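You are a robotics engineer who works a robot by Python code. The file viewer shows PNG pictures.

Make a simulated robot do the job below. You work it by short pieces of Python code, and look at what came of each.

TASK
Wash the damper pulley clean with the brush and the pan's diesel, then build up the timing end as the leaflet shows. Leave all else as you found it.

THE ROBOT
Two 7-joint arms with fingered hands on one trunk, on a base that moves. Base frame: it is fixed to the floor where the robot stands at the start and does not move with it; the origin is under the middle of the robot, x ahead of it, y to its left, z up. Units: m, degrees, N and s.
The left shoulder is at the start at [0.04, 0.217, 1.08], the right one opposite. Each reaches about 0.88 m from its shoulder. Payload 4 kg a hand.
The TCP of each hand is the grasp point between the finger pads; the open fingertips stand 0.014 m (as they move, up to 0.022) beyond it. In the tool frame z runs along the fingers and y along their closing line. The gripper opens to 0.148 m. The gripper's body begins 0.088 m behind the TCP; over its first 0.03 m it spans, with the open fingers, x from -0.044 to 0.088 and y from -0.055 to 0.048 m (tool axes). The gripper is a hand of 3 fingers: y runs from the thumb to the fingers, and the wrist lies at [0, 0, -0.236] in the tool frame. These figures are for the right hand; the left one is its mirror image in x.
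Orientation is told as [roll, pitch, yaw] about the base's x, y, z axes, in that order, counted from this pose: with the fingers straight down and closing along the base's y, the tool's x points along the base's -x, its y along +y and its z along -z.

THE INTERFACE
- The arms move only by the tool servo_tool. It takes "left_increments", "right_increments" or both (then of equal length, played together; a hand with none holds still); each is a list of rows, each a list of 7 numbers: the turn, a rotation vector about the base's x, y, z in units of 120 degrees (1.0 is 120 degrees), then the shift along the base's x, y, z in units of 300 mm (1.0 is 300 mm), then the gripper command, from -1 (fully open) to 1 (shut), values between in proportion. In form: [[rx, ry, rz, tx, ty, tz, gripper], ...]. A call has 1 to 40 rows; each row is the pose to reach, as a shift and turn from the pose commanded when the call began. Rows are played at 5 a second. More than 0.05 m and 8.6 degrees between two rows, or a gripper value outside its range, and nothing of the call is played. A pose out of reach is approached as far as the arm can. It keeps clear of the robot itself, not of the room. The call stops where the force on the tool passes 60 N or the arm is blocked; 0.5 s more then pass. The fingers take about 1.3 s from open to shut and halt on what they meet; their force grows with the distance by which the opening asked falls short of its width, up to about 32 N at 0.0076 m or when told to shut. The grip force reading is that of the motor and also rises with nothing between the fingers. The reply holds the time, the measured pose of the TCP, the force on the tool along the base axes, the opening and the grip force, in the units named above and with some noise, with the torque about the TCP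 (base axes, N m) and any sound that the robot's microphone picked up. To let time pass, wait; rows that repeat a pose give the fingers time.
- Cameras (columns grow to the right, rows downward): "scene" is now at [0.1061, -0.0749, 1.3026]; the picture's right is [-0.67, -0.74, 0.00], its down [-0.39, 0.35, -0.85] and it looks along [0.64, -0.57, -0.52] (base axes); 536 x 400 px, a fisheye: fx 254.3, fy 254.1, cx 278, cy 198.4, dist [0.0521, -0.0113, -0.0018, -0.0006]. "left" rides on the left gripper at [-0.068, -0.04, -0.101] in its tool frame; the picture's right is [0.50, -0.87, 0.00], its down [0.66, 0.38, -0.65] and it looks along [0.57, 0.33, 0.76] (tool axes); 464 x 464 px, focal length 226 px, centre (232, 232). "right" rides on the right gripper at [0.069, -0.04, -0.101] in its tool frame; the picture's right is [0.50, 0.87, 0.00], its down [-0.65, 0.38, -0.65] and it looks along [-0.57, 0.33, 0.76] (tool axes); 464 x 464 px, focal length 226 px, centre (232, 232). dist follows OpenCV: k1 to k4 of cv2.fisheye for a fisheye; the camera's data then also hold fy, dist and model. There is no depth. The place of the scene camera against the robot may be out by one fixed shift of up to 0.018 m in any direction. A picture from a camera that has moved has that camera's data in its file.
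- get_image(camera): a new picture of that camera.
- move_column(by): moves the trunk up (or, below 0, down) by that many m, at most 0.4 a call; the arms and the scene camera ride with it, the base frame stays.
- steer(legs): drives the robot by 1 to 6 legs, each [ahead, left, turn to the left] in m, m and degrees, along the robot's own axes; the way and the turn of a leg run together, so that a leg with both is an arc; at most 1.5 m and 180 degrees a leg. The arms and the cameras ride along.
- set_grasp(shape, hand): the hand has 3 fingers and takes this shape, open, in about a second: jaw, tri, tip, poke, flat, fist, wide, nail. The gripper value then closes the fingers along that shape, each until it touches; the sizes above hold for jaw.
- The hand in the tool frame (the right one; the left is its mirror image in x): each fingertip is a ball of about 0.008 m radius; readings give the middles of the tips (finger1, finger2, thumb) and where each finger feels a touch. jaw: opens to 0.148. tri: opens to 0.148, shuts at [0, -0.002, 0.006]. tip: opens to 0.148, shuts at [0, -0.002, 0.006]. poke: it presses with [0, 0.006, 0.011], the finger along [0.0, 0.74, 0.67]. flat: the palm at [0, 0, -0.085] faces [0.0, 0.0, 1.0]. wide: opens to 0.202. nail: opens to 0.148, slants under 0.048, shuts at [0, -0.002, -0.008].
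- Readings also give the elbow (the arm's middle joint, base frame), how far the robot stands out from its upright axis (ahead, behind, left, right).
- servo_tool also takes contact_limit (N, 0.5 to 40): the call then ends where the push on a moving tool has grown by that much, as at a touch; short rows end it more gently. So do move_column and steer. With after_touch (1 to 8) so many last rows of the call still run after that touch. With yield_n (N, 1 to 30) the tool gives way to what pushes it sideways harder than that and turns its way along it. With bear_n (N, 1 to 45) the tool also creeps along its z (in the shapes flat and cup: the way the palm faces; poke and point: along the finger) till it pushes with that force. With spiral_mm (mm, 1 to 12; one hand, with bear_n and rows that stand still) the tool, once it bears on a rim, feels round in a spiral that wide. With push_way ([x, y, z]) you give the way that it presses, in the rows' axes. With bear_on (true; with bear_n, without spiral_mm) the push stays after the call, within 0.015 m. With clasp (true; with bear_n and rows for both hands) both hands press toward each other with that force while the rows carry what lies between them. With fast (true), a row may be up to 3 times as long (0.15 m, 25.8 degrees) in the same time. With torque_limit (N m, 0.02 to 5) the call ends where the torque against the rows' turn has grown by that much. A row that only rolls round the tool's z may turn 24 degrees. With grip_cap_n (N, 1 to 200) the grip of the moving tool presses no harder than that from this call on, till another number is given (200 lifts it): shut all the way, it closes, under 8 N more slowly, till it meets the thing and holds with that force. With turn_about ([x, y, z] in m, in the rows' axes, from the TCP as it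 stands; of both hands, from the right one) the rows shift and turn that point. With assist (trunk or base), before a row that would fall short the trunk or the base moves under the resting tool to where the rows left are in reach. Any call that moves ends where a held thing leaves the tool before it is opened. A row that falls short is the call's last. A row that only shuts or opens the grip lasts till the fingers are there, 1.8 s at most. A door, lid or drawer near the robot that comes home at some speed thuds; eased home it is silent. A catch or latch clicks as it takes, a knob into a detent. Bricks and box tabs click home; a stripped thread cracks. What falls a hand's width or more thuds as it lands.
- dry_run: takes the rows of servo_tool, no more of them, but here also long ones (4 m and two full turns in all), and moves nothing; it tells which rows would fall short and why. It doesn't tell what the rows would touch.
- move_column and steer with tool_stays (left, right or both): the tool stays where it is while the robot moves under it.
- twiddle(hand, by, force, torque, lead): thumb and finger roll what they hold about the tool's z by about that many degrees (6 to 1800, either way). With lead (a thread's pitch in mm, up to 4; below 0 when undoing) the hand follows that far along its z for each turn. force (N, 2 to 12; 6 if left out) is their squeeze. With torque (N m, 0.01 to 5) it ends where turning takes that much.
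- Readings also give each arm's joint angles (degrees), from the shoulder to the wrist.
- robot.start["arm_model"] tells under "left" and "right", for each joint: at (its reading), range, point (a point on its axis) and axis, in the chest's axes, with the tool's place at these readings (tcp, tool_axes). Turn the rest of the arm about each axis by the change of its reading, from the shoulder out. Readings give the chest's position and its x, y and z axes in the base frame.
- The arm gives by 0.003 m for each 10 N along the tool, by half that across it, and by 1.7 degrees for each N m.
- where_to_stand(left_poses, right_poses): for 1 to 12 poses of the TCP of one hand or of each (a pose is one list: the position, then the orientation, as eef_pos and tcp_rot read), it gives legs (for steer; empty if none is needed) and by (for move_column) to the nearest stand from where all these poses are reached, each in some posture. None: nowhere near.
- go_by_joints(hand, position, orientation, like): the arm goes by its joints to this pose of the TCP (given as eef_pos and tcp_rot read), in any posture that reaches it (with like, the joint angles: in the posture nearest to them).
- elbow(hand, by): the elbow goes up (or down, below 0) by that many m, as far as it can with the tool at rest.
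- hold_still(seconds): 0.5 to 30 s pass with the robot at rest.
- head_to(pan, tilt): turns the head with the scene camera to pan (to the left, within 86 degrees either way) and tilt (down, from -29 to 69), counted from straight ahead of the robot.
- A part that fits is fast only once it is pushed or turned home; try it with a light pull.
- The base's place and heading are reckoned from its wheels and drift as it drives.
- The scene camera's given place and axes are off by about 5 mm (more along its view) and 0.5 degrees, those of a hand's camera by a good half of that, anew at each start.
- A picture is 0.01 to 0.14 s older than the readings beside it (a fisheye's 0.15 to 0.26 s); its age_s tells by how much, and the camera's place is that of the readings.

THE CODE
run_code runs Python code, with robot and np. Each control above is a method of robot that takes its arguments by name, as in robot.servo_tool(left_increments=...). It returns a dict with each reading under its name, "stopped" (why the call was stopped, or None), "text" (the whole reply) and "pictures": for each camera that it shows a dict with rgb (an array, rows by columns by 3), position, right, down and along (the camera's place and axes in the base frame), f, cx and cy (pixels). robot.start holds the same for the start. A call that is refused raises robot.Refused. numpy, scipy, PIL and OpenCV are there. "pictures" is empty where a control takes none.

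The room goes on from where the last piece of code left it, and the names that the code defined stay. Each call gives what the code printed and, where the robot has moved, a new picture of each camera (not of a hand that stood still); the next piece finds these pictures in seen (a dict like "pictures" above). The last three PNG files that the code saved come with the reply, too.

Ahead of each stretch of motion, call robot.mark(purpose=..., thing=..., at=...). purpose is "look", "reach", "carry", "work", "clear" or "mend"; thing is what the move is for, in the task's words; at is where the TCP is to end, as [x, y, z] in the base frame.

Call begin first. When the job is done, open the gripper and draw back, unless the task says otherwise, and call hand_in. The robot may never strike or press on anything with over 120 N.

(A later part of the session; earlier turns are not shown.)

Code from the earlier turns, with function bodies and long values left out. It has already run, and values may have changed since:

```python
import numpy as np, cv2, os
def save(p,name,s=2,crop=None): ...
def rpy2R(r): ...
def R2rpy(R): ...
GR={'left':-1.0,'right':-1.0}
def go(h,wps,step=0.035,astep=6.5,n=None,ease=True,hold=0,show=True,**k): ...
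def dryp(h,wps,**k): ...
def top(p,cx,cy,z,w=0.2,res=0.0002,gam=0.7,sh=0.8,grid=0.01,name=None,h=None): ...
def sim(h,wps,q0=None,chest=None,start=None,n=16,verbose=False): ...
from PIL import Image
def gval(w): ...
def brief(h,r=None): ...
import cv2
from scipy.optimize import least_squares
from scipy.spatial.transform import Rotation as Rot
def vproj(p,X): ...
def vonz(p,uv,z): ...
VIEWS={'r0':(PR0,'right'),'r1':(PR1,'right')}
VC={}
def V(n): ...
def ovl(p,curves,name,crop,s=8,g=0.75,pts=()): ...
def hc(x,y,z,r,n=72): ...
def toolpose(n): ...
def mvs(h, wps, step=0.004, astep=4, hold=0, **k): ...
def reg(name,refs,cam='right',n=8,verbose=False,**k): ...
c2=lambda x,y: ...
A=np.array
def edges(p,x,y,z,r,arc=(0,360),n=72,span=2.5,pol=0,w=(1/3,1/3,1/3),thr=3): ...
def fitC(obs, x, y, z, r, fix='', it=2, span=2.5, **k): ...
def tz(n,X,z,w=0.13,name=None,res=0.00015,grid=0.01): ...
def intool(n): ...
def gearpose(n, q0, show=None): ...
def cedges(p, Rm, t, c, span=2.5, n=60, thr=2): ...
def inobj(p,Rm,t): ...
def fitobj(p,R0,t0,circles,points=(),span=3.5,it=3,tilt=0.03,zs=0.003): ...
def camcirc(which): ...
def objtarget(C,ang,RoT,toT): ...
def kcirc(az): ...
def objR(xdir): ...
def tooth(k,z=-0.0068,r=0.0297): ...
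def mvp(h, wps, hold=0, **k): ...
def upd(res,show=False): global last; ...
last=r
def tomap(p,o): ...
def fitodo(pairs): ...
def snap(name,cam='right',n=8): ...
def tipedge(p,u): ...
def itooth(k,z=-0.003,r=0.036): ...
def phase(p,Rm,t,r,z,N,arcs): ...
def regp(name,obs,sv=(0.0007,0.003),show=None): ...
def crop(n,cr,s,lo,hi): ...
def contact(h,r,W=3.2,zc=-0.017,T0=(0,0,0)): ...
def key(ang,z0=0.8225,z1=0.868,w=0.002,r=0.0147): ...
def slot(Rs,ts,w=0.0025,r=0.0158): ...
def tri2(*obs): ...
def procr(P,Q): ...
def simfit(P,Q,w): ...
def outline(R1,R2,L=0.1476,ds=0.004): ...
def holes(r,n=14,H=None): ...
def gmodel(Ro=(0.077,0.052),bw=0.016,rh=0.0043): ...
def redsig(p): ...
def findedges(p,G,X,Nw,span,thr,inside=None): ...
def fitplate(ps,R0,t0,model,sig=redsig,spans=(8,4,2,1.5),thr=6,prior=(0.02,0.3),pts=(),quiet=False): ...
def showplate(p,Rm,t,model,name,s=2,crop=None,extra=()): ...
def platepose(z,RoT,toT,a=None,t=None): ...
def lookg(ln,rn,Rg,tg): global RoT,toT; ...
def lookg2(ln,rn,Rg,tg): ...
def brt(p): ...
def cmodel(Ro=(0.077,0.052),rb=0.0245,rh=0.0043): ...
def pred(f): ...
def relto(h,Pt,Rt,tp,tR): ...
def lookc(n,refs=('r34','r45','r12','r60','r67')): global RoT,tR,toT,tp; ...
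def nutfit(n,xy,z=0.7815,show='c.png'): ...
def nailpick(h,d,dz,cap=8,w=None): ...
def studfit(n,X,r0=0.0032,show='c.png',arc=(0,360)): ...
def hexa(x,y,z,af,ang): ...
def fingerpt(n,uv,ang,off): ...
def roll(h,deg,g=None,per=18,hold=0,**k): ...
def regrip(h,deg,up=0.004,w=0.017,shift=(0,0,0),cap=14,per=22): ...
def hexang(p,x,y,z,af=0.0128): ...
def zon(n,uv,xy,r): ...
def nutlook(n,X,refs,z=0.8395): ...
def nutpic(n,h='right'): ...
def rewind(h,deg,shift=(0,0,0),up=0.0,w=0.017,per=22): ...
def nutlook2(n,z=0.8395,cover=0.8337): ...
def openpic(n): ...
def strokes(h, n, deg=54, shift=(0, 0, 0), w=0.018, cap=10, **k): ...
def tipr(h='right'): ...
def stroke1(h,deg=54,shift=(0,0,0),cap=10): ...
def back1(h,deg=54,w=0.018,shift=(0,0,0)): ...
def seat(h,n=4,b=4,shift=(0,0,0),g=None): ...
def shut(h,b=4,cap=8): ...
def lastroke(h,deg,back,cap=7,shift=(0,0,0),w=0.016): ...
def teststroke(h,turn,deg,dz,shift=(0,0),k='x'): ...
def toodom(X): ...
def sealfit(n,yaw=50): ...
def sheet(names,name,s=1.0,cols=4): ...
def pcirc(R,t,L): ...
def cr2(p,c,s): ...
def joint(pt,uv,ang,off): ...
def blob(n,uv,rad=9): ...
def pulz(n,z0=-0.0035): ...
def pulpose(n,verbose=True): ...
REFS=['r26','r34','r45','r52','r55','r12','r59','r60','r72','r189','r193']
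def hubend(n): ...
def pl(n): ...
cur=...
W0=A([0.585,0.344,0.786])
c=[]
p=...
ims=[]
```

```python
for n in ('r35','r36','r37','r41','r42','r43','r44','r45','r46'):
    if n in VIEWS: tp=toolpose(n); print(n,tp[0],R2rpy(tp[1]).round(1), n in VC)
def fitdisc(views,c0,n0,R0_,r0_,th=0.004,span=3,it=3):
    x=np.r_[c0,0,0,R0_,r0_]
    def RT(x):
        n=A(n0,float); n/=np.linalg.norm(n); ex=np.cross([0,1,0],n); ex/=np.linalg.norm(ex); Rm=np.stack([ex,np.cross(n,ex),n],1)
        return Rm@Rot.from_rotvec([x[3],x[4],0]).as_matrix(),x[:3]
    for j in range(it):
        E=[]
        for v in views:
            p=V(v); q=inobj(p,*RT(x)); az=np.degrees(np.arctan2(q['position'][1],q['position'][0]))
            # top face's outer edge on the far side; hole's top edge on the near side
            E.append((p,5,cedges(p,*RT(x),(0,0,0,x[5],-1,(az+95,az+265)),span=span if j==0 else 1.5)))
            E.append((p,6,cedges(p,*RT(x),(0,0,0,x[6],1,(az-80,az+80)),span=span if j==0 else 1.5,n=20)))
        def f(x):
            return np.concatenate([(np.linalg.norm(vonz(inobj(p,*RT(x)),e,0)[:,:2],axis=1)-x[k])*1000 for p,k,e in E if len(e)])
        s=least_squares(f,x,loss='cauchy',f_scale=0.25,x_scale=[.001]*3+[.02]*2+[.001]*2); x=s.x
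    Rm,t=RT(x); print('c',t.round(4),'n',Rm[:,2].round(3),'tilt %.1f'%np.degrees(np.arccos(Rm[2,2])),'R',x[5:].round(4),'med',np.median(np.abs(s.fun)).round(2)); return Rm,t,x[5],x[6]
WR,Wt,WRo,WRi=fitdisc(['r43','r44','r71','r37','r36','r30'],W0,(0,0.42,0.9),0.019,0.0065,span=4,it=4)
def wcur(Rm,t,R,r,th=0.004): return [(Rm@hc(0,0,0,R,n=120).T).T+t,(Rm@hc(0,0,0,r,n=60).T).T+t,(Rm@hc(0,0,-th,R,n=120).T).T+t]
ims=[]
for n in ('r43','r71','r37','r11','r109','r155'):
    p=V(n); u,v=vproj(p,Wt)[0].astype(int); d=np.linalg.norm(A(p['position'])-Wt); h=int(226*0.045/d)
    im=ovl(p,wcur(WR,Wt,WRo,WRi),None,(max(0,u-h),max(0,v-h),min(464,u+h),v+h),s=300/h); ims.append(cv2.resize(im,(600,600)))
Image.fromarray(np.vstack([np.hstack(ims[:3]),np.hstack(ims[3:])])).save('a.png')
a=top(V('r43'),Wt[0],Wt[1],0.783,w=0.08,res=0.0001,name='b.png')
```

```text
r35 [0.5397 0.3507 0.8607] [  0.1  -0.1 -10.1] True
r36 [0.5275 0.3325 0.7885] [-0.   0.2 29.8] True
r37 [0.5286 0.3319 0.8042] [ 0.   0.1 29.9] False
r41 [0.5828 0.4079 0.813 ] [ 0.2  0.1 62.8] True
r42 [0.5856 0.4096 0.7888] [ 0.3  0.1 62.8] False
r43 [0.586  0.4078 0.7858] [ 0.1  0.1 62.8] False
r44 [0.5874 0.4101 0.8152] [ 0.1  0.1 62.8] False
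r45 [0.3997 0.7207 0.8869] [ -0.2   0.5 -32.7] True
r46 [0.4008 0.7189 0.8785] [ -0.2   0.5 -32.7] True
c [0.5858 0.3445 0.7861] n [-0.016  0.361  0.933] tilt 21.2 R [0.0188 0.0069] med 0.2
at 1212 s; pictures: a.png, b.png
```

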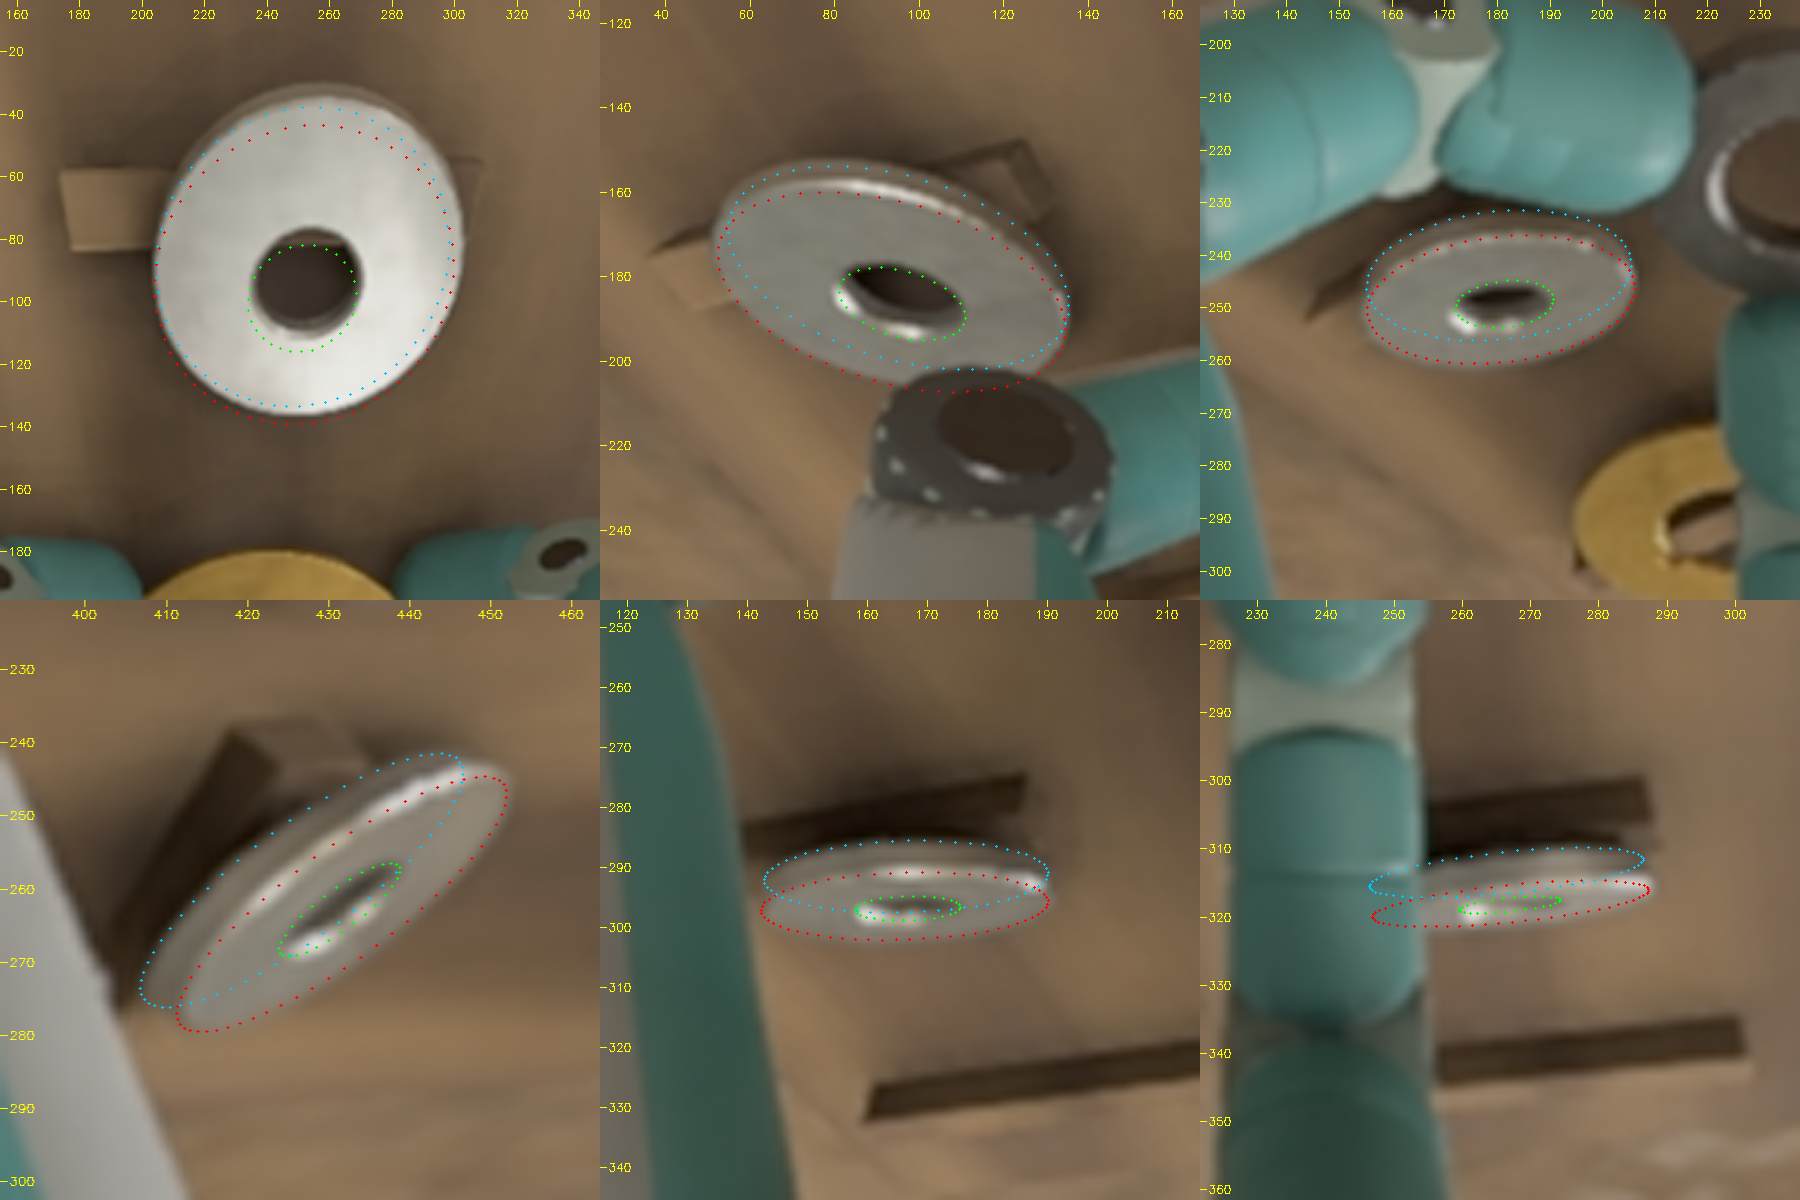

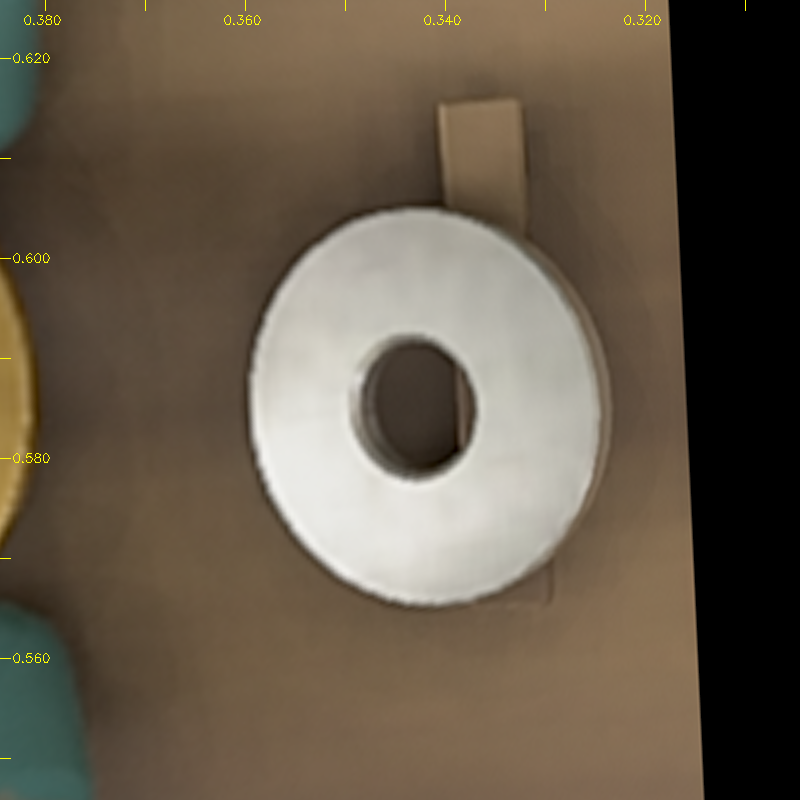

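```python
robot.mark(purpose='clear',thing='damper pulley',at=[0.403,0.733,0.935])
r=mvs('right',[((0,0,0.009),0,gval(0.135),0.005),((0,0,0.012),0,-1,0.002),((0,0,0.014),0,-1,0.002),((0,0,0.058),0,-1,0.016)]); brief('right')
tp=reg('r209',REFS+['r202']); p=V('r209')
print(fitC([(p,(270,470))],0.4002,0.72,0.892,0.0686,fix='r',span=3))
a=ovl(p,[hc(0.4002,0.7199,0.8795,0.0115),hc(0.4002,0.7199,0.9003,0.0055),hc(0.4002,0.7199,0.892,0.0686,n=200)],'a.png',(120,20,360,270),s=5)
r=robot.set_grasp(shape='nail',hand='right'); upd(r,False); GR['right']=-1
RW=rpy2R((-18.5,0,3)); nW=-RW[:,2]; print(nW)
TW=A([0.5855,0.3422,0.7808]); c=toodom(TW+0.035*nW)
wps=[(A([0.47,0.60,0.93]),(-5,0,-10),gval(0.09)),(toodom(TW+0.09*nW)+[-0.015,0.02,0],(-16,0,1),gval(0.046)),(c,RW,gval(0.045))]
sim('right',wps); print(dryp('right',wps))
```

```text
t 1213.7 stop: None | right [0.4025, 0.7322, 0.9292] [0.0, 0.0, -18.4] F [0.0, -0.1, -0.6] T [0.0, 0.0, -0.01] w 0.1475 gf 0.0
   tips [[0.071, 0.0401, 0.0057], [-0.0711, 0.0409, 0.0058], [0.0, -0.0817, 0.0065]] right no touch
r209 matches [80, 80, 80, 80, 80, 80, 21, 80, 80, 80, 80, 80] corr mm [-2.63 -1.51 -1.66] deg [ 0.08 -0.09  0.09] rms 0.37
(array([0.4014, 0.7207, 0.8915, 0.0686]), [72], 0.12)
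[-0.0166  0.3169  0.9483]
right end q [  72.   24. -103.   76.   97.  -98.   -4.] el [0.417 0.244 1.154] short 0.0 {'leaflet': 0.917, 'post': 0.411, 'pattern': 0.248}
every row is in reach
every row is in reach
right fingertips at the last pose, as now bent (base frame): [[0.514, 0.394, 0.796], [0.656, 0.402, 0.796], [0.591, 0.281, 0.835]]
at 1215 s; pictures: scene, right, a.png
```

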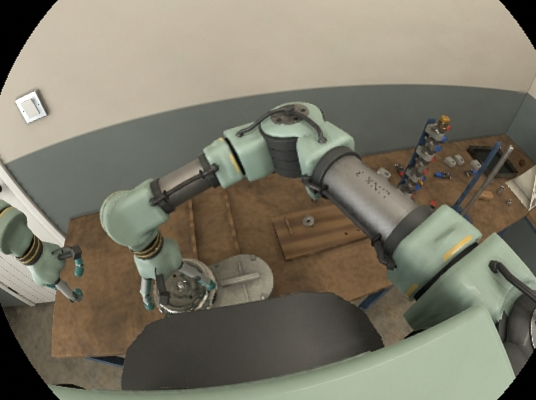

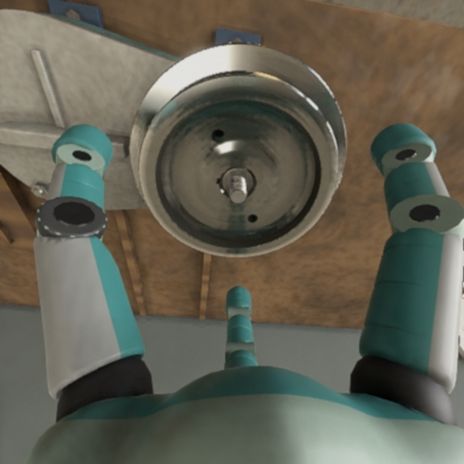

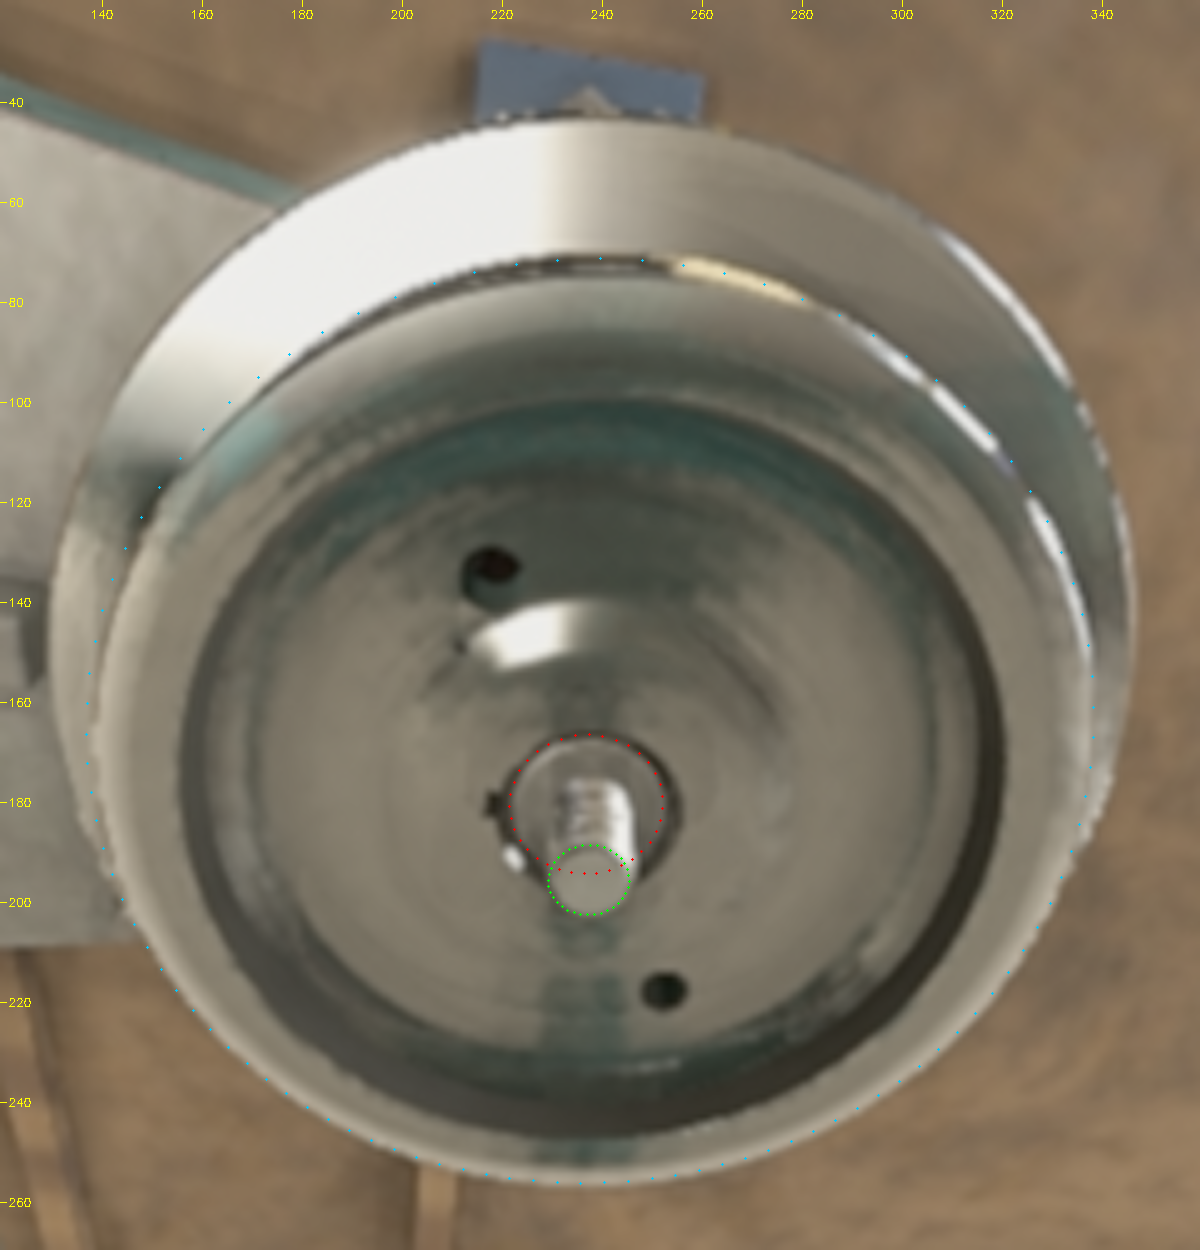

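```python
robot.mark(purpose='reach',thing='large washer',at=list(toodom(TW)))
wps[0]=(A([0.47,0.60,0.935]),(-4,0,-10),gval(0.09))
r=go('right',wps,step=0.035,show=False); brief('right')
BREFS=['r35','r36','r37','r70','r109','r127','r155','r34','r52','r55']
tp=reg('r210',BREFS); print(tp[0],R2rpy(tp[1]))
p=V('r210')
Wf=fitdisc(['r210','r71','r37','r36'],Wt,WR[:,2],WRo,WRi,span=3,it=3)
a=ovl(p,wcur(*Wf),'a.png',(170,120,310,280),s=7)
```

```text
t 1218.8 stop: None | right [0.587, 0.3606, 0.8145] [-18.8, -0.3, 3.1] F [-0.3, 0.3, -0.9] T [0.0, 0.0, 0.0] w 0.047 gf 0.1
   tips [[0.0252, 0.0146, -0.0078], [-0.0267, 0.0148, -0.0077], [0.0001, -0.0307, -0.0081]] right no touch
r210 matches [80, 35, 39, 0, 12, 35, 37, 16, 0, 0] corr mm [-2.18 -3.51 -1.34] deg [ 0.15 -0.03  0.05] rms 0.94
[0.5847 0.3487 0.8148] [-18.7314  -0.0096   2.7676]
c [0.5856 0.3444 0.7863] n [-0.02   0.36   0.933] tilt 21.1 R [0.0187 0.0068] med 0.21
at 1219 s; pictures: scene, right, a.png
```

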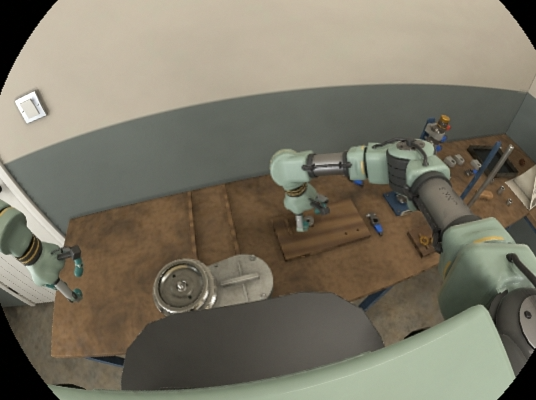

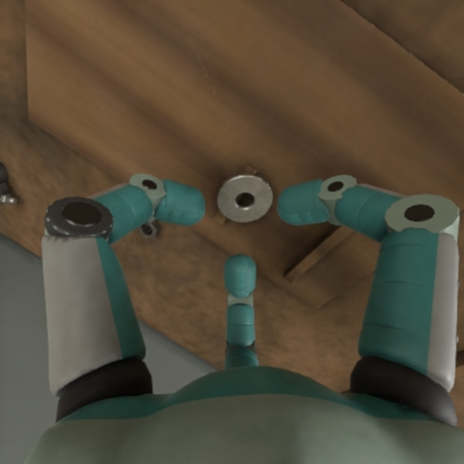

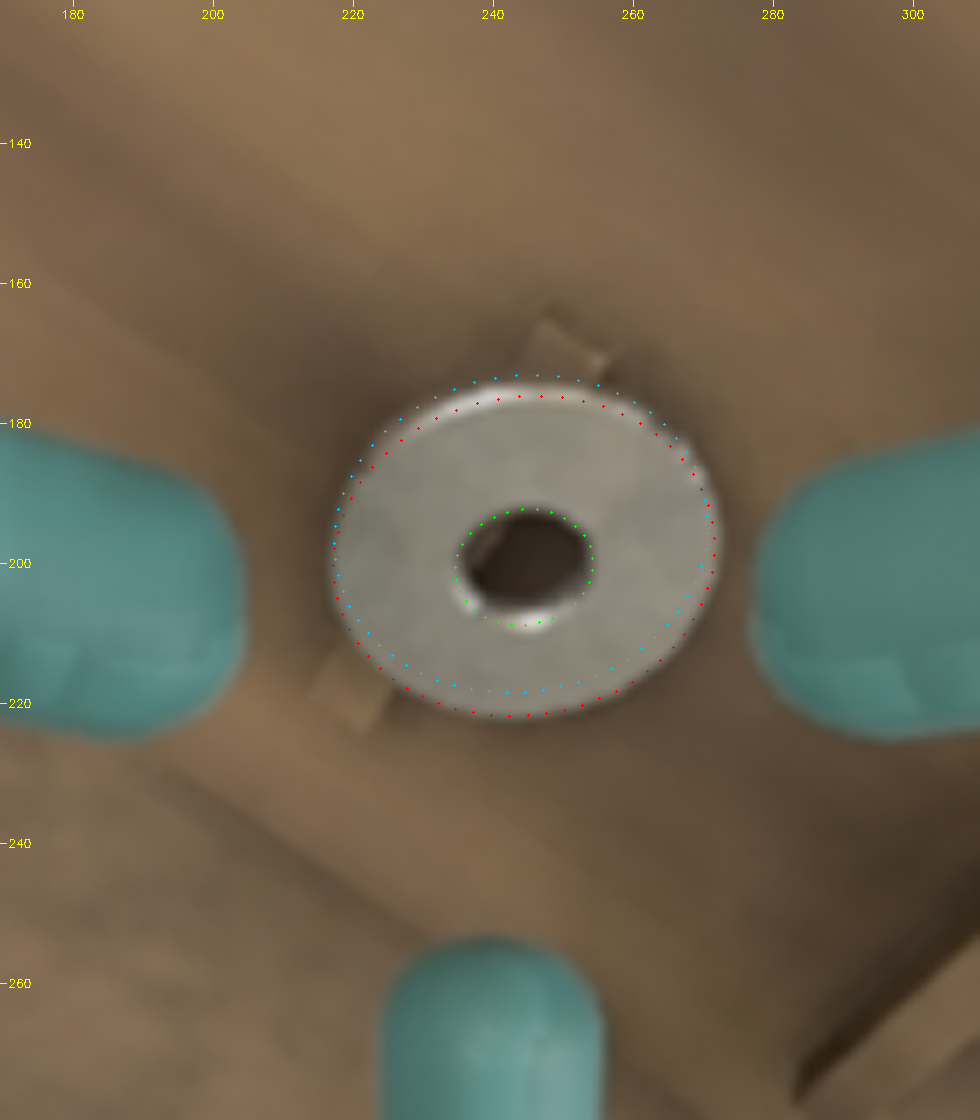

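```python
TW=A([0.5856,0.3426,0.7810]); d=TW+0.013*nW-toolpose('r210')[0]; print(d)
r=mvs('right',[(tuple(d+0.010*nW),0,None,0.008),(tuple(d),0,None,0.005)]); brief('right')
tp=reg('r211',BREFS+['r210']); print(tp[0],R2rpy(tp[1]))
def washtool(n,z0,tilt=0.05):
    it=intool(n); Rf=np.diag([1.,-1,-1])
    return fitobj(it,Rf,A([0,0,z0]),[(0,0,0,0.0189,-1,(150,270),(1,0,0)),(0,0,0,0.0189,-1,(-10,70),(1,0,0)),(0,0,0,0.0069,1,(-60,120))],span=3,tilt=tilt,zs=0.002)
p=V('r211'); Rt=tp[1]; print('washer top centre in tool',(Rt.T@(Wf[1]-tp[0])).round(4))
a=ovl(p,wcur(*Wf),'a.png',(170,140,310,300),s=7)
```

```text
[ 0.0007 -0.002  -0.0214]
t 1220.0 stop: None | right [0.5863, 0.3587, 0.7945] [-18.7, -0.3, 3.1] F [0.0, -0.7, -0.5] T [0.0, -0.01, -0.03] w 0.047 gf 0.1
   tips [[0.0252, 0.0146, -0.0078], [-0.0267, 0.0148, -0.0077], [0.0001, -0.0307, -0.0081]] right no touch
r211 matches [80, 15, 14, 0, 15, 15, 21, 17, 0, 0, 80] corr mm [-1.74 -3.37  0.23] deg [0.17 0.01 0.11] rms 0.83
[0.5841 0.3473 0.7934] [-18.6864   0.0254   2.7915]
washer top centre in tool [-0.0014 -0.0006  0.0077]
at 1220 s; pictures: scene, right, a.png
```

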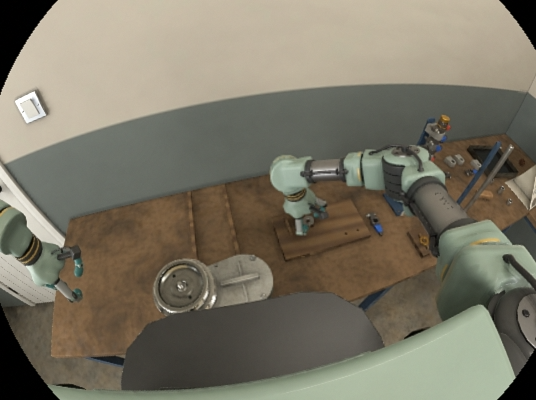

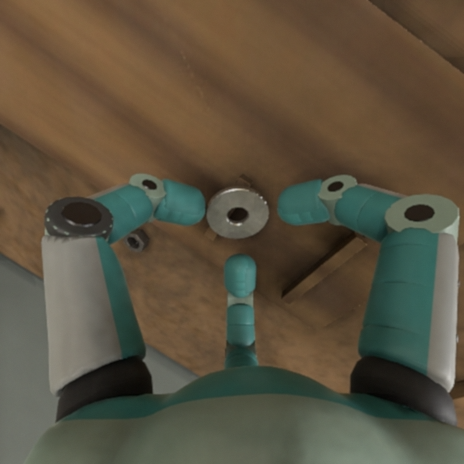

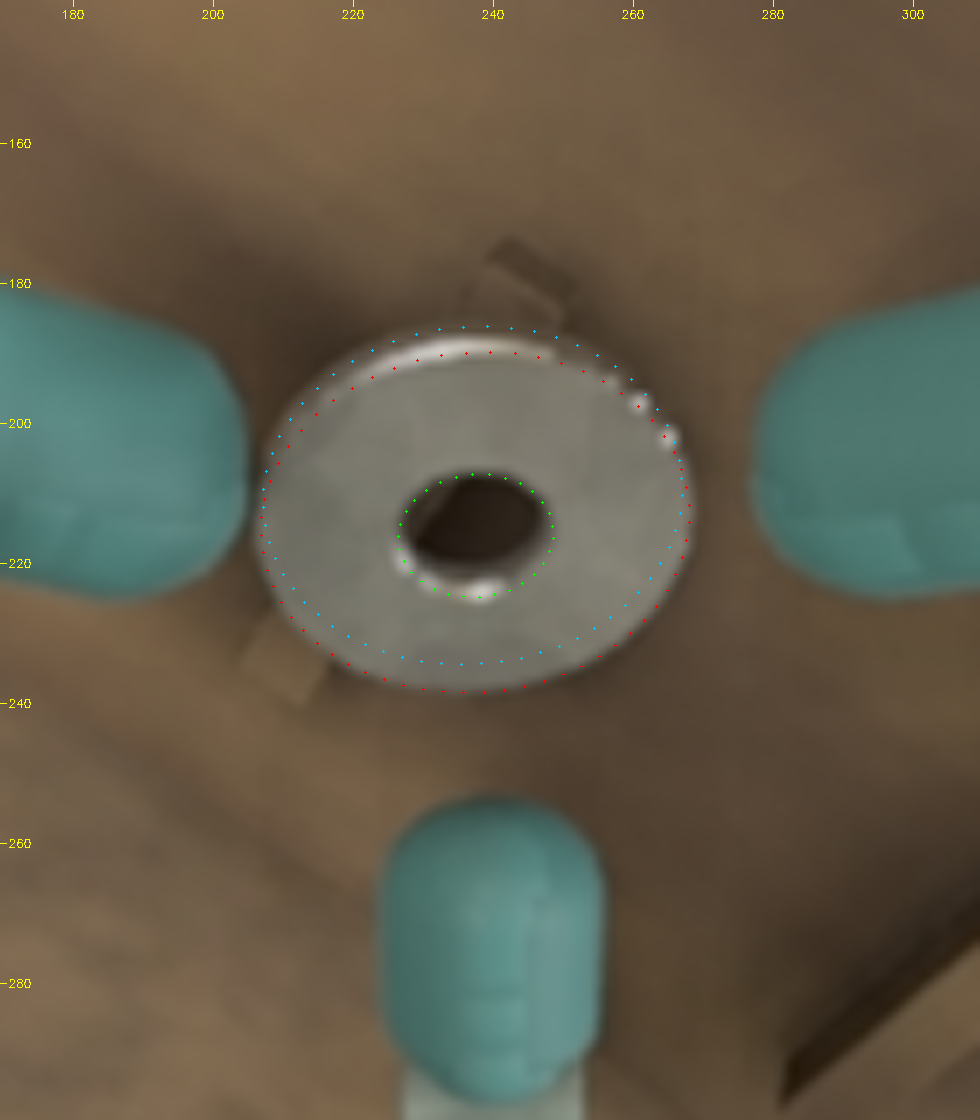

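```python
d0=A([0.0010,-0.0002,0])
r=mvs('right',[(tuple(d0-0.006*nW),0,None,0.003),(tuple(d0-0.018*nW),0,None,0.002)],contact_limit=2.5); brief('right')
tp=reg('r212',BREFS+['r210','r211']); print(tp[0],'washer top centre in tool',(tp[1].T@(Wf[1]-tp[0])).round(4))
a=ovl(V('r212'),wcur(*Wf),'a.png',(170,150,310,310),s=7)
```

```text
t 1222.3 stop: stopped in row 9 (right hand): the force on the tool changed by as much as was asked; the commanded pose now lies on the row's line, as far along as the tool got | right [0.5881, 0.3548, 0.7816] [-18.7, -0.2, 3.1] F [-1.5, 0.1, 0.9] T [0.0, -0.03, 0.01] w 0.0471 gf 0.1
   tips [[0.0269, 0.0144, -0.0076], [-0.0267, 0.0148, -0.0077], [0.0001, -0.0307, -0.0081]] right_touch: [-, [-0.0228, 0.0192, -0.0005], -]
   | stopped in row 9 (right hand): the force on the tool changed by as much as was asked; the commanded pose now lies on the row's line, as far along as the tool got
r212 matches [69, 4, 4, 0, 9, 4, 13, 16, 0, 0, 80, 80] corr mm [-2.13 -2.59 -1.49] deg [ 0.13 -0.02 -0.02] rms 0.6
[0.5864 0.3431 0.781 ] washer top centre in tool [ 0.0007 -0.0004 -0.0054]
at 1222 s; pictures: scene, right, a.png
```

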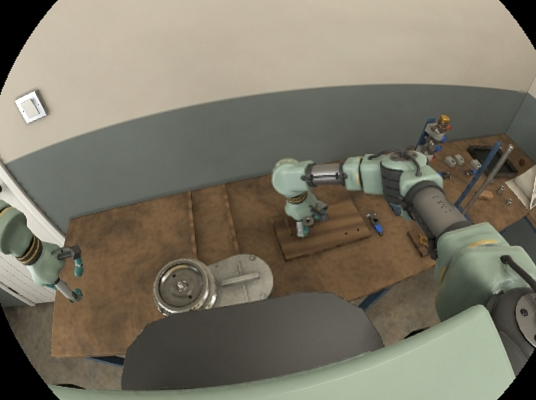

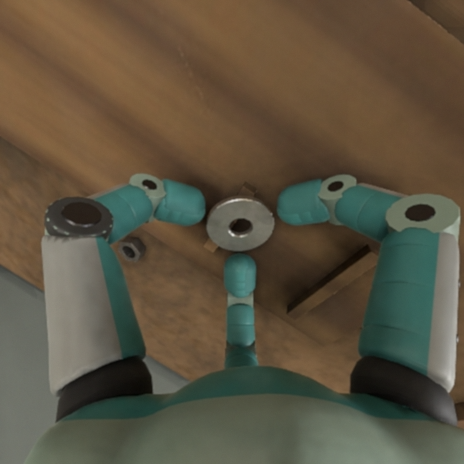

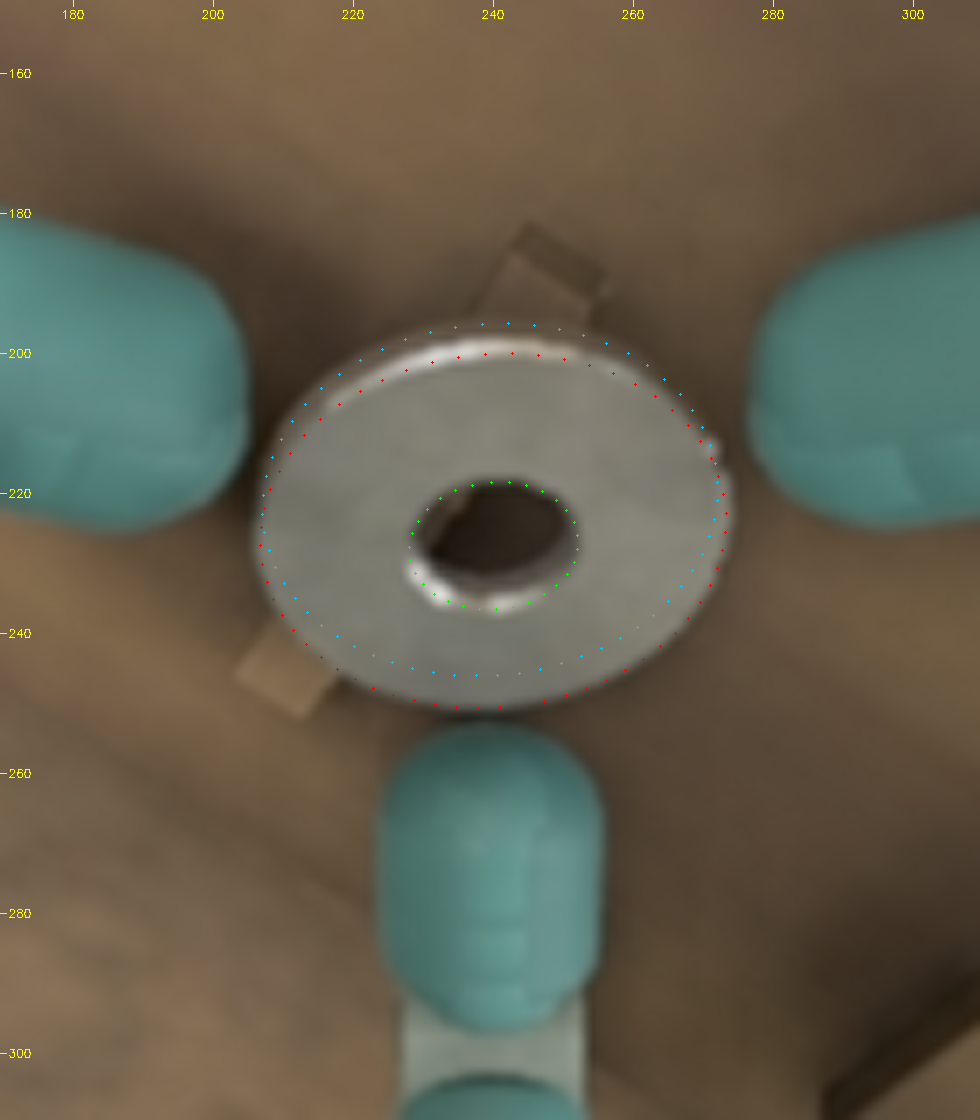

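```python
r=robot.servo_tool(right_increments=[[0,0,0,0,0,0,1]]*3,bear_n=2.5,grip_cap_n=6); GR['right']=1; upd(r,False); brief('right')
snap('r213'); Rw_,tw_=washtool('r213',-0.0055)
save(V('r213'),'a.png',s=7,crop=(170,150,310,310))
```

```text
t 1223.9 stop: None | right [0.5883, 0.3553, 0.782] [-18.7, -0.3, 3.1] F [-0.6, 1.9, 3.1] T [0.06, 0.0, 0.03] w 0.0334 gf 4.2
   tips [[0.019, 0.0123, -0.0096], [-0.0201, 0.0118, -0.0089], [0.0005, -0.0251, -0.0091]] right_touch: [[0.0159, 0.0098, -0.0022], [-0.0162, 0.0082, -0.0028], [-0.0011, -0.0204, -0.0056]]
fit n [51, 42, 58] t [ 0.0005 -0.0013 -0.0041] axis [ 0.0105  0.0408 -0.9991] xdir -0.4 sd [0.75 0.51 1.13] [ 0.71  1.12 28.19]
at 1224 s; pictures: scene, right, a.png
```

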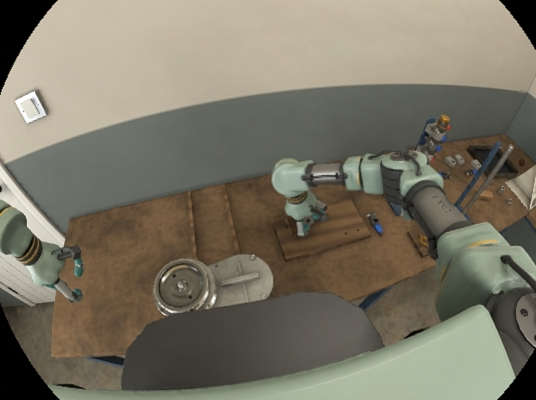

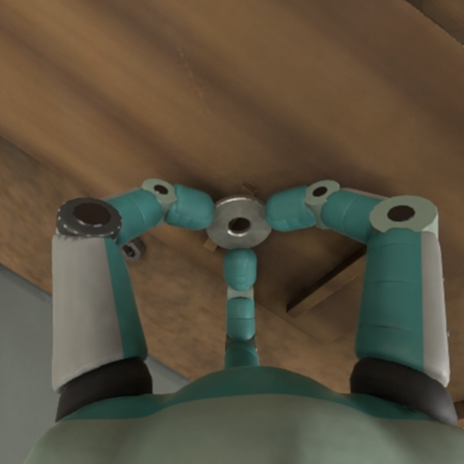

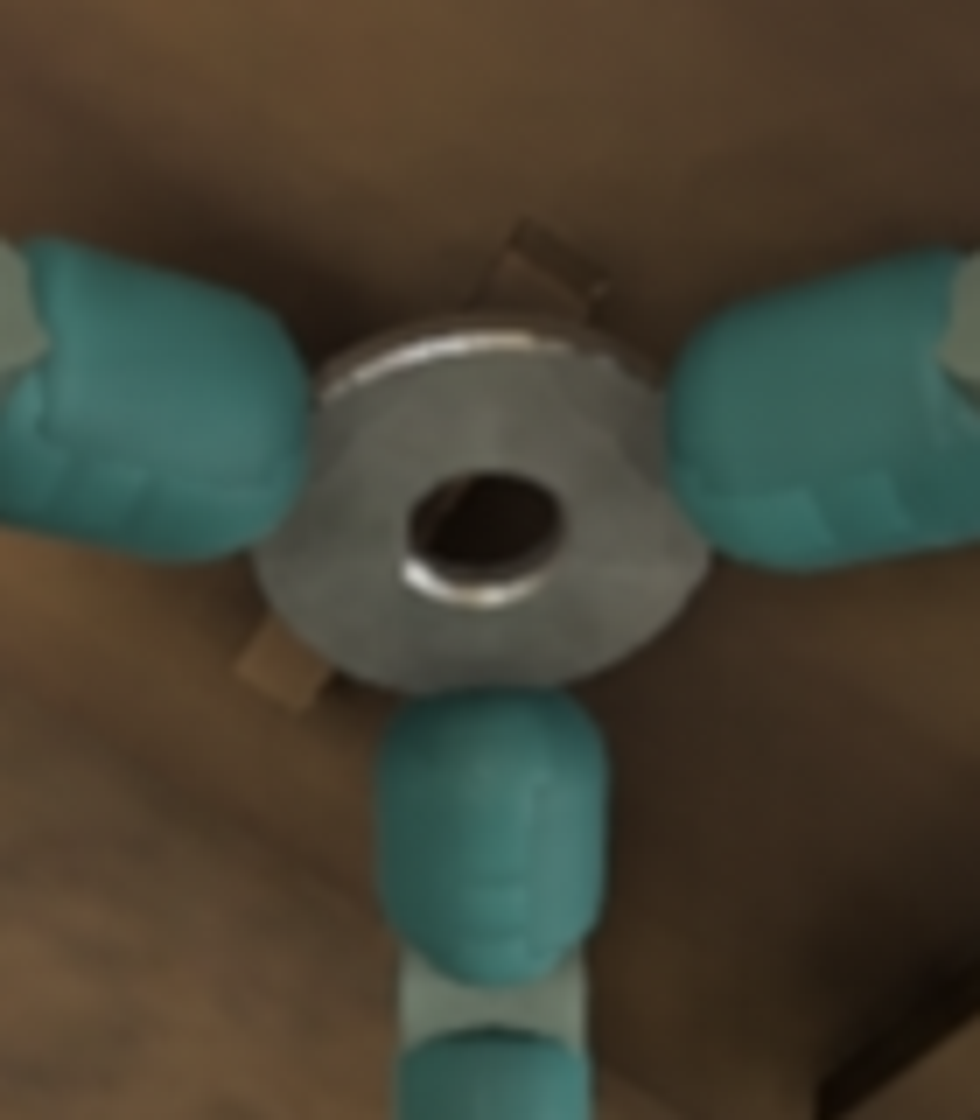

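```python
robot.mark(purpose='carry',thing='large washer',at=[0.402,0.730,0.895])
r=mvs('right',[(tuple(0.010*nW),0,None,0.003)]); brief('right')
snap('r214'); Rw_,tw_=washtool('r214',-0.0045)
save(V('r214'),'a.png',s=7,crop=(170,150,310,310))
```

```text
t 1225.2 stop: None | right [0.5899, 0.3582, 0.7902] [-18.7, -0.3, 3.1] F [0.3, -0.8, -0.7] T [0.0, 0.02, 0.03] w 0.0328 gf 6.2
   tips [[0.0216, 0.0106, -0.0086], [-0.0205, 0.0122, -0.0082], [0.0005, -0.0251, -0.0091]] right_touch: [[0.0151, 0.0096, -0.002], [-0.0163, 0.0075, -0.0023], [-0.0009, -0.02, -0.0063]]
fit n [22, 60, 54] t [ 0.0013 -0.001  -0.0051] axis [ 0.001  -0.0171 -0.9999] xdir 0.0 sd [0.89 0.54 1.3 ] [ 1.23  1.27 28.56]
at 1225 s; pictures: scene, right, a.png
```

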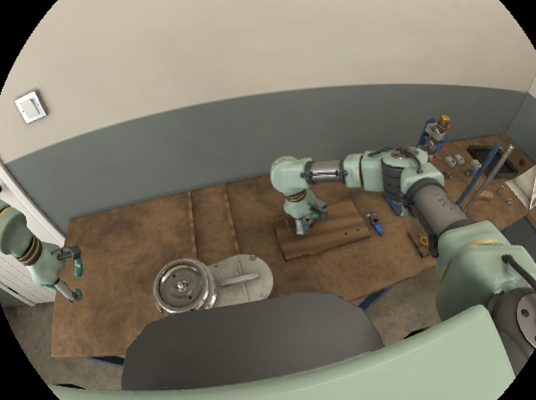

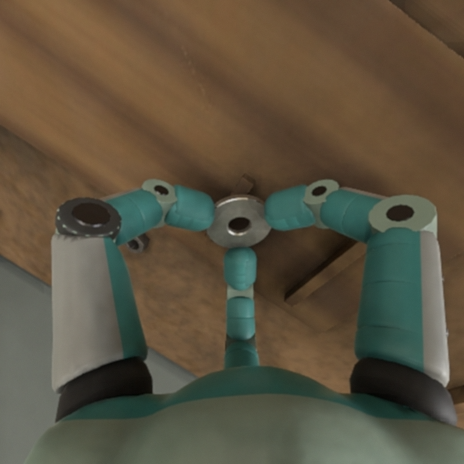

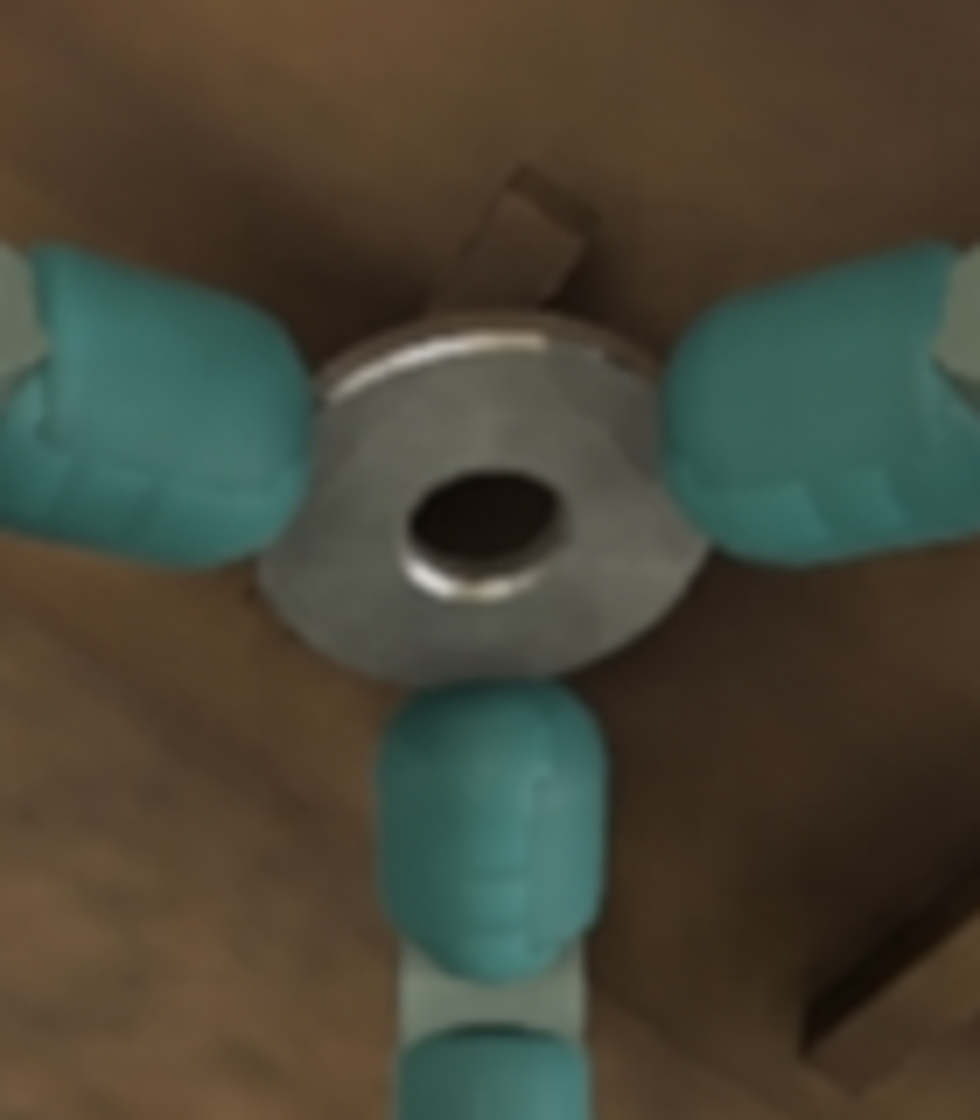

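```python
wps=[(A([0.575,0.39,0.86]),(-13,0,3),1),(A([0.47,0.62,0.925]),(-2,0,3),1),(A([0.4027,0.7324,0.911]),(0,0,3),1)]
sim('right',wps)
r=go('right',wps,step=0.03,show=False); brief('right')
tp=reg('r215',REFS+['r202','r209']); print(tp[0],R2rpy(tp[1])); Rw_,tw_=washtool('r215',-0.0048)
a=ovl(V('r215'),[hc(0.4002,0.7199,0.8795,0.0115),hc(0.4002,0.7199,0.9003,0.0055),hc(0.4002,0.7199,0.892,0.0686,n=200)],'a.png',(170,140,310,300),s=7)
```

```text
right end q [  80.  -10. -102.   92.  109.  -97.   41.] el [0.441 0.46  1.197] short 0.0 {'leaflet': 0.906, 'post': 0.399, 'pattern': 0.239}
t 1229.3 stop: None | right [0.4021, 0.7328, 0.9111] [0.3, -0.1, 2.9] F [-0.3, -0.1, -0.9] T [0.0, 0.01, -0.02] w 0.0325 gf 6.4
   tips [[0.0206, 0.011, -0.0093], [-0.0202, 0.0106, -0.0083], [0.0001, -0.0262, -0.0093]] right_touch: [[0.0152, 0.0104, -0.0013], [-0.0177, 0.0074, -0.0009], [-0.0009, -0.0208, -0.004]]
r215 matches [31, 66, 80, 80, 80, 70, 26, 35, 80, 80, 80, 80, 80] corr mm [-3.32 -2.29 -2.08] deg [ 0.1  -0.09  0.01] rms 0.35
[0.4    0.7215 0.912 ] [0.2247 0.0818 2.669 ]
fit n [54, 60, 60] t [ 0.0013 -0.0024 -0.0048] axis [-0.0106  0.074  -0.9972] xdir 1.4 sd [0.64 0.43 0.96] [ 0.56  1.23 27.21]
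at 1229 s; pictures: scene, right, a.png
```

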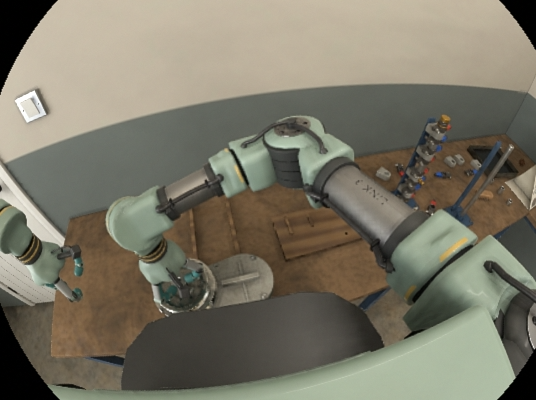

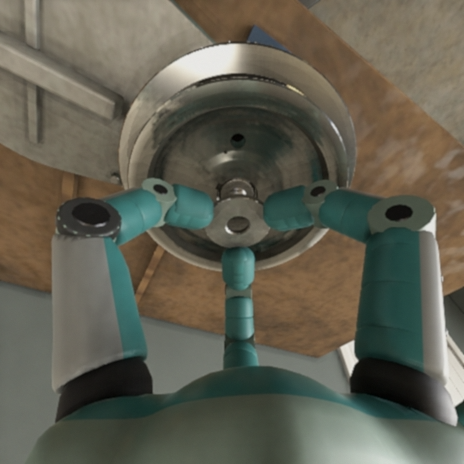

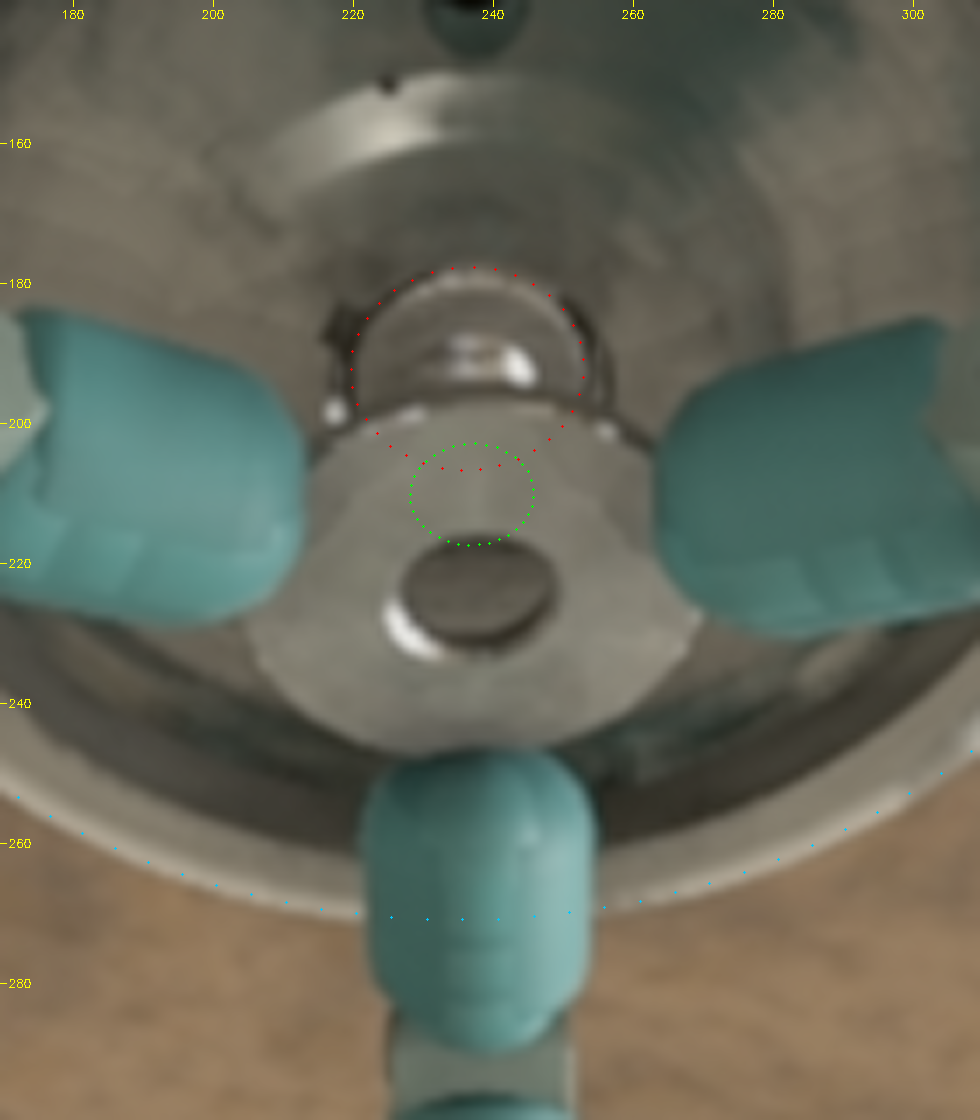

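```python
r=mvs('right',[((0.0007,0.0005,-0.009),0,None,0.003)],contact_limit=2); brief('right')
tp=reg('r216',REFS+['r202','r209','r215']); print(tp[0],R2rpy(tp[1])); Rw_,tw_=washtool('r216',-0.004)
print(tp[0]+tp[1]@A([0.0006,-0.002,-0.0038]),tp[0]+tp[1]@tw_)
a=ovl(V('r216'),[hc(0.4002,0.7199,0.8795,0.0115),hc(0.4002,0.7199,0.9003,0.0055)],'a.png',(195,170,285,260),s=12)
```

```text
t 1230.7 stop: None | right [0.4024, 0.7333, 0.9027] [0.3, 0.0, 3.0] F [0.1, -1.1, 0.5] T [0.01, 0.0, 0.03] w 0.0325 gf 6.0
   tips [[0.0209, 0.01, -0.0087], [-0.0193, 0.011, -0.0078], [-0.0002, -0.0238, -0.0085]] right_touch: [[0.0146, 0.0101, -0.0014], [-0.0161, 0.0079, -0.0012], [-0.001, -0.0199, -0.0037]]
r216 matches [31, 66, 80, 80, 80, 80, 35, 31, 80, 80, 80, 80, 80, 80] corr mm [-2.14 -2.6  -2.4 ] deg [0.05 0.05 0.1 ] rms 0.37
[0.4006 0.722  0.9036] [0.3111 0.0695 2.726 ]
fit n [21, 60, 60] t [ 0.001  -0.0015 -0.0042] axis [ 0.0069  0.0188 -0.9998] xdir -0.0 sd [0.77 0.5  1.14] [ 1.21  1.15 28.54]
[0.4001 0.7199 0.9074] [0.3997 0.7204 0.9079]
at 1231 s; pictures: scene, right, a.png
```

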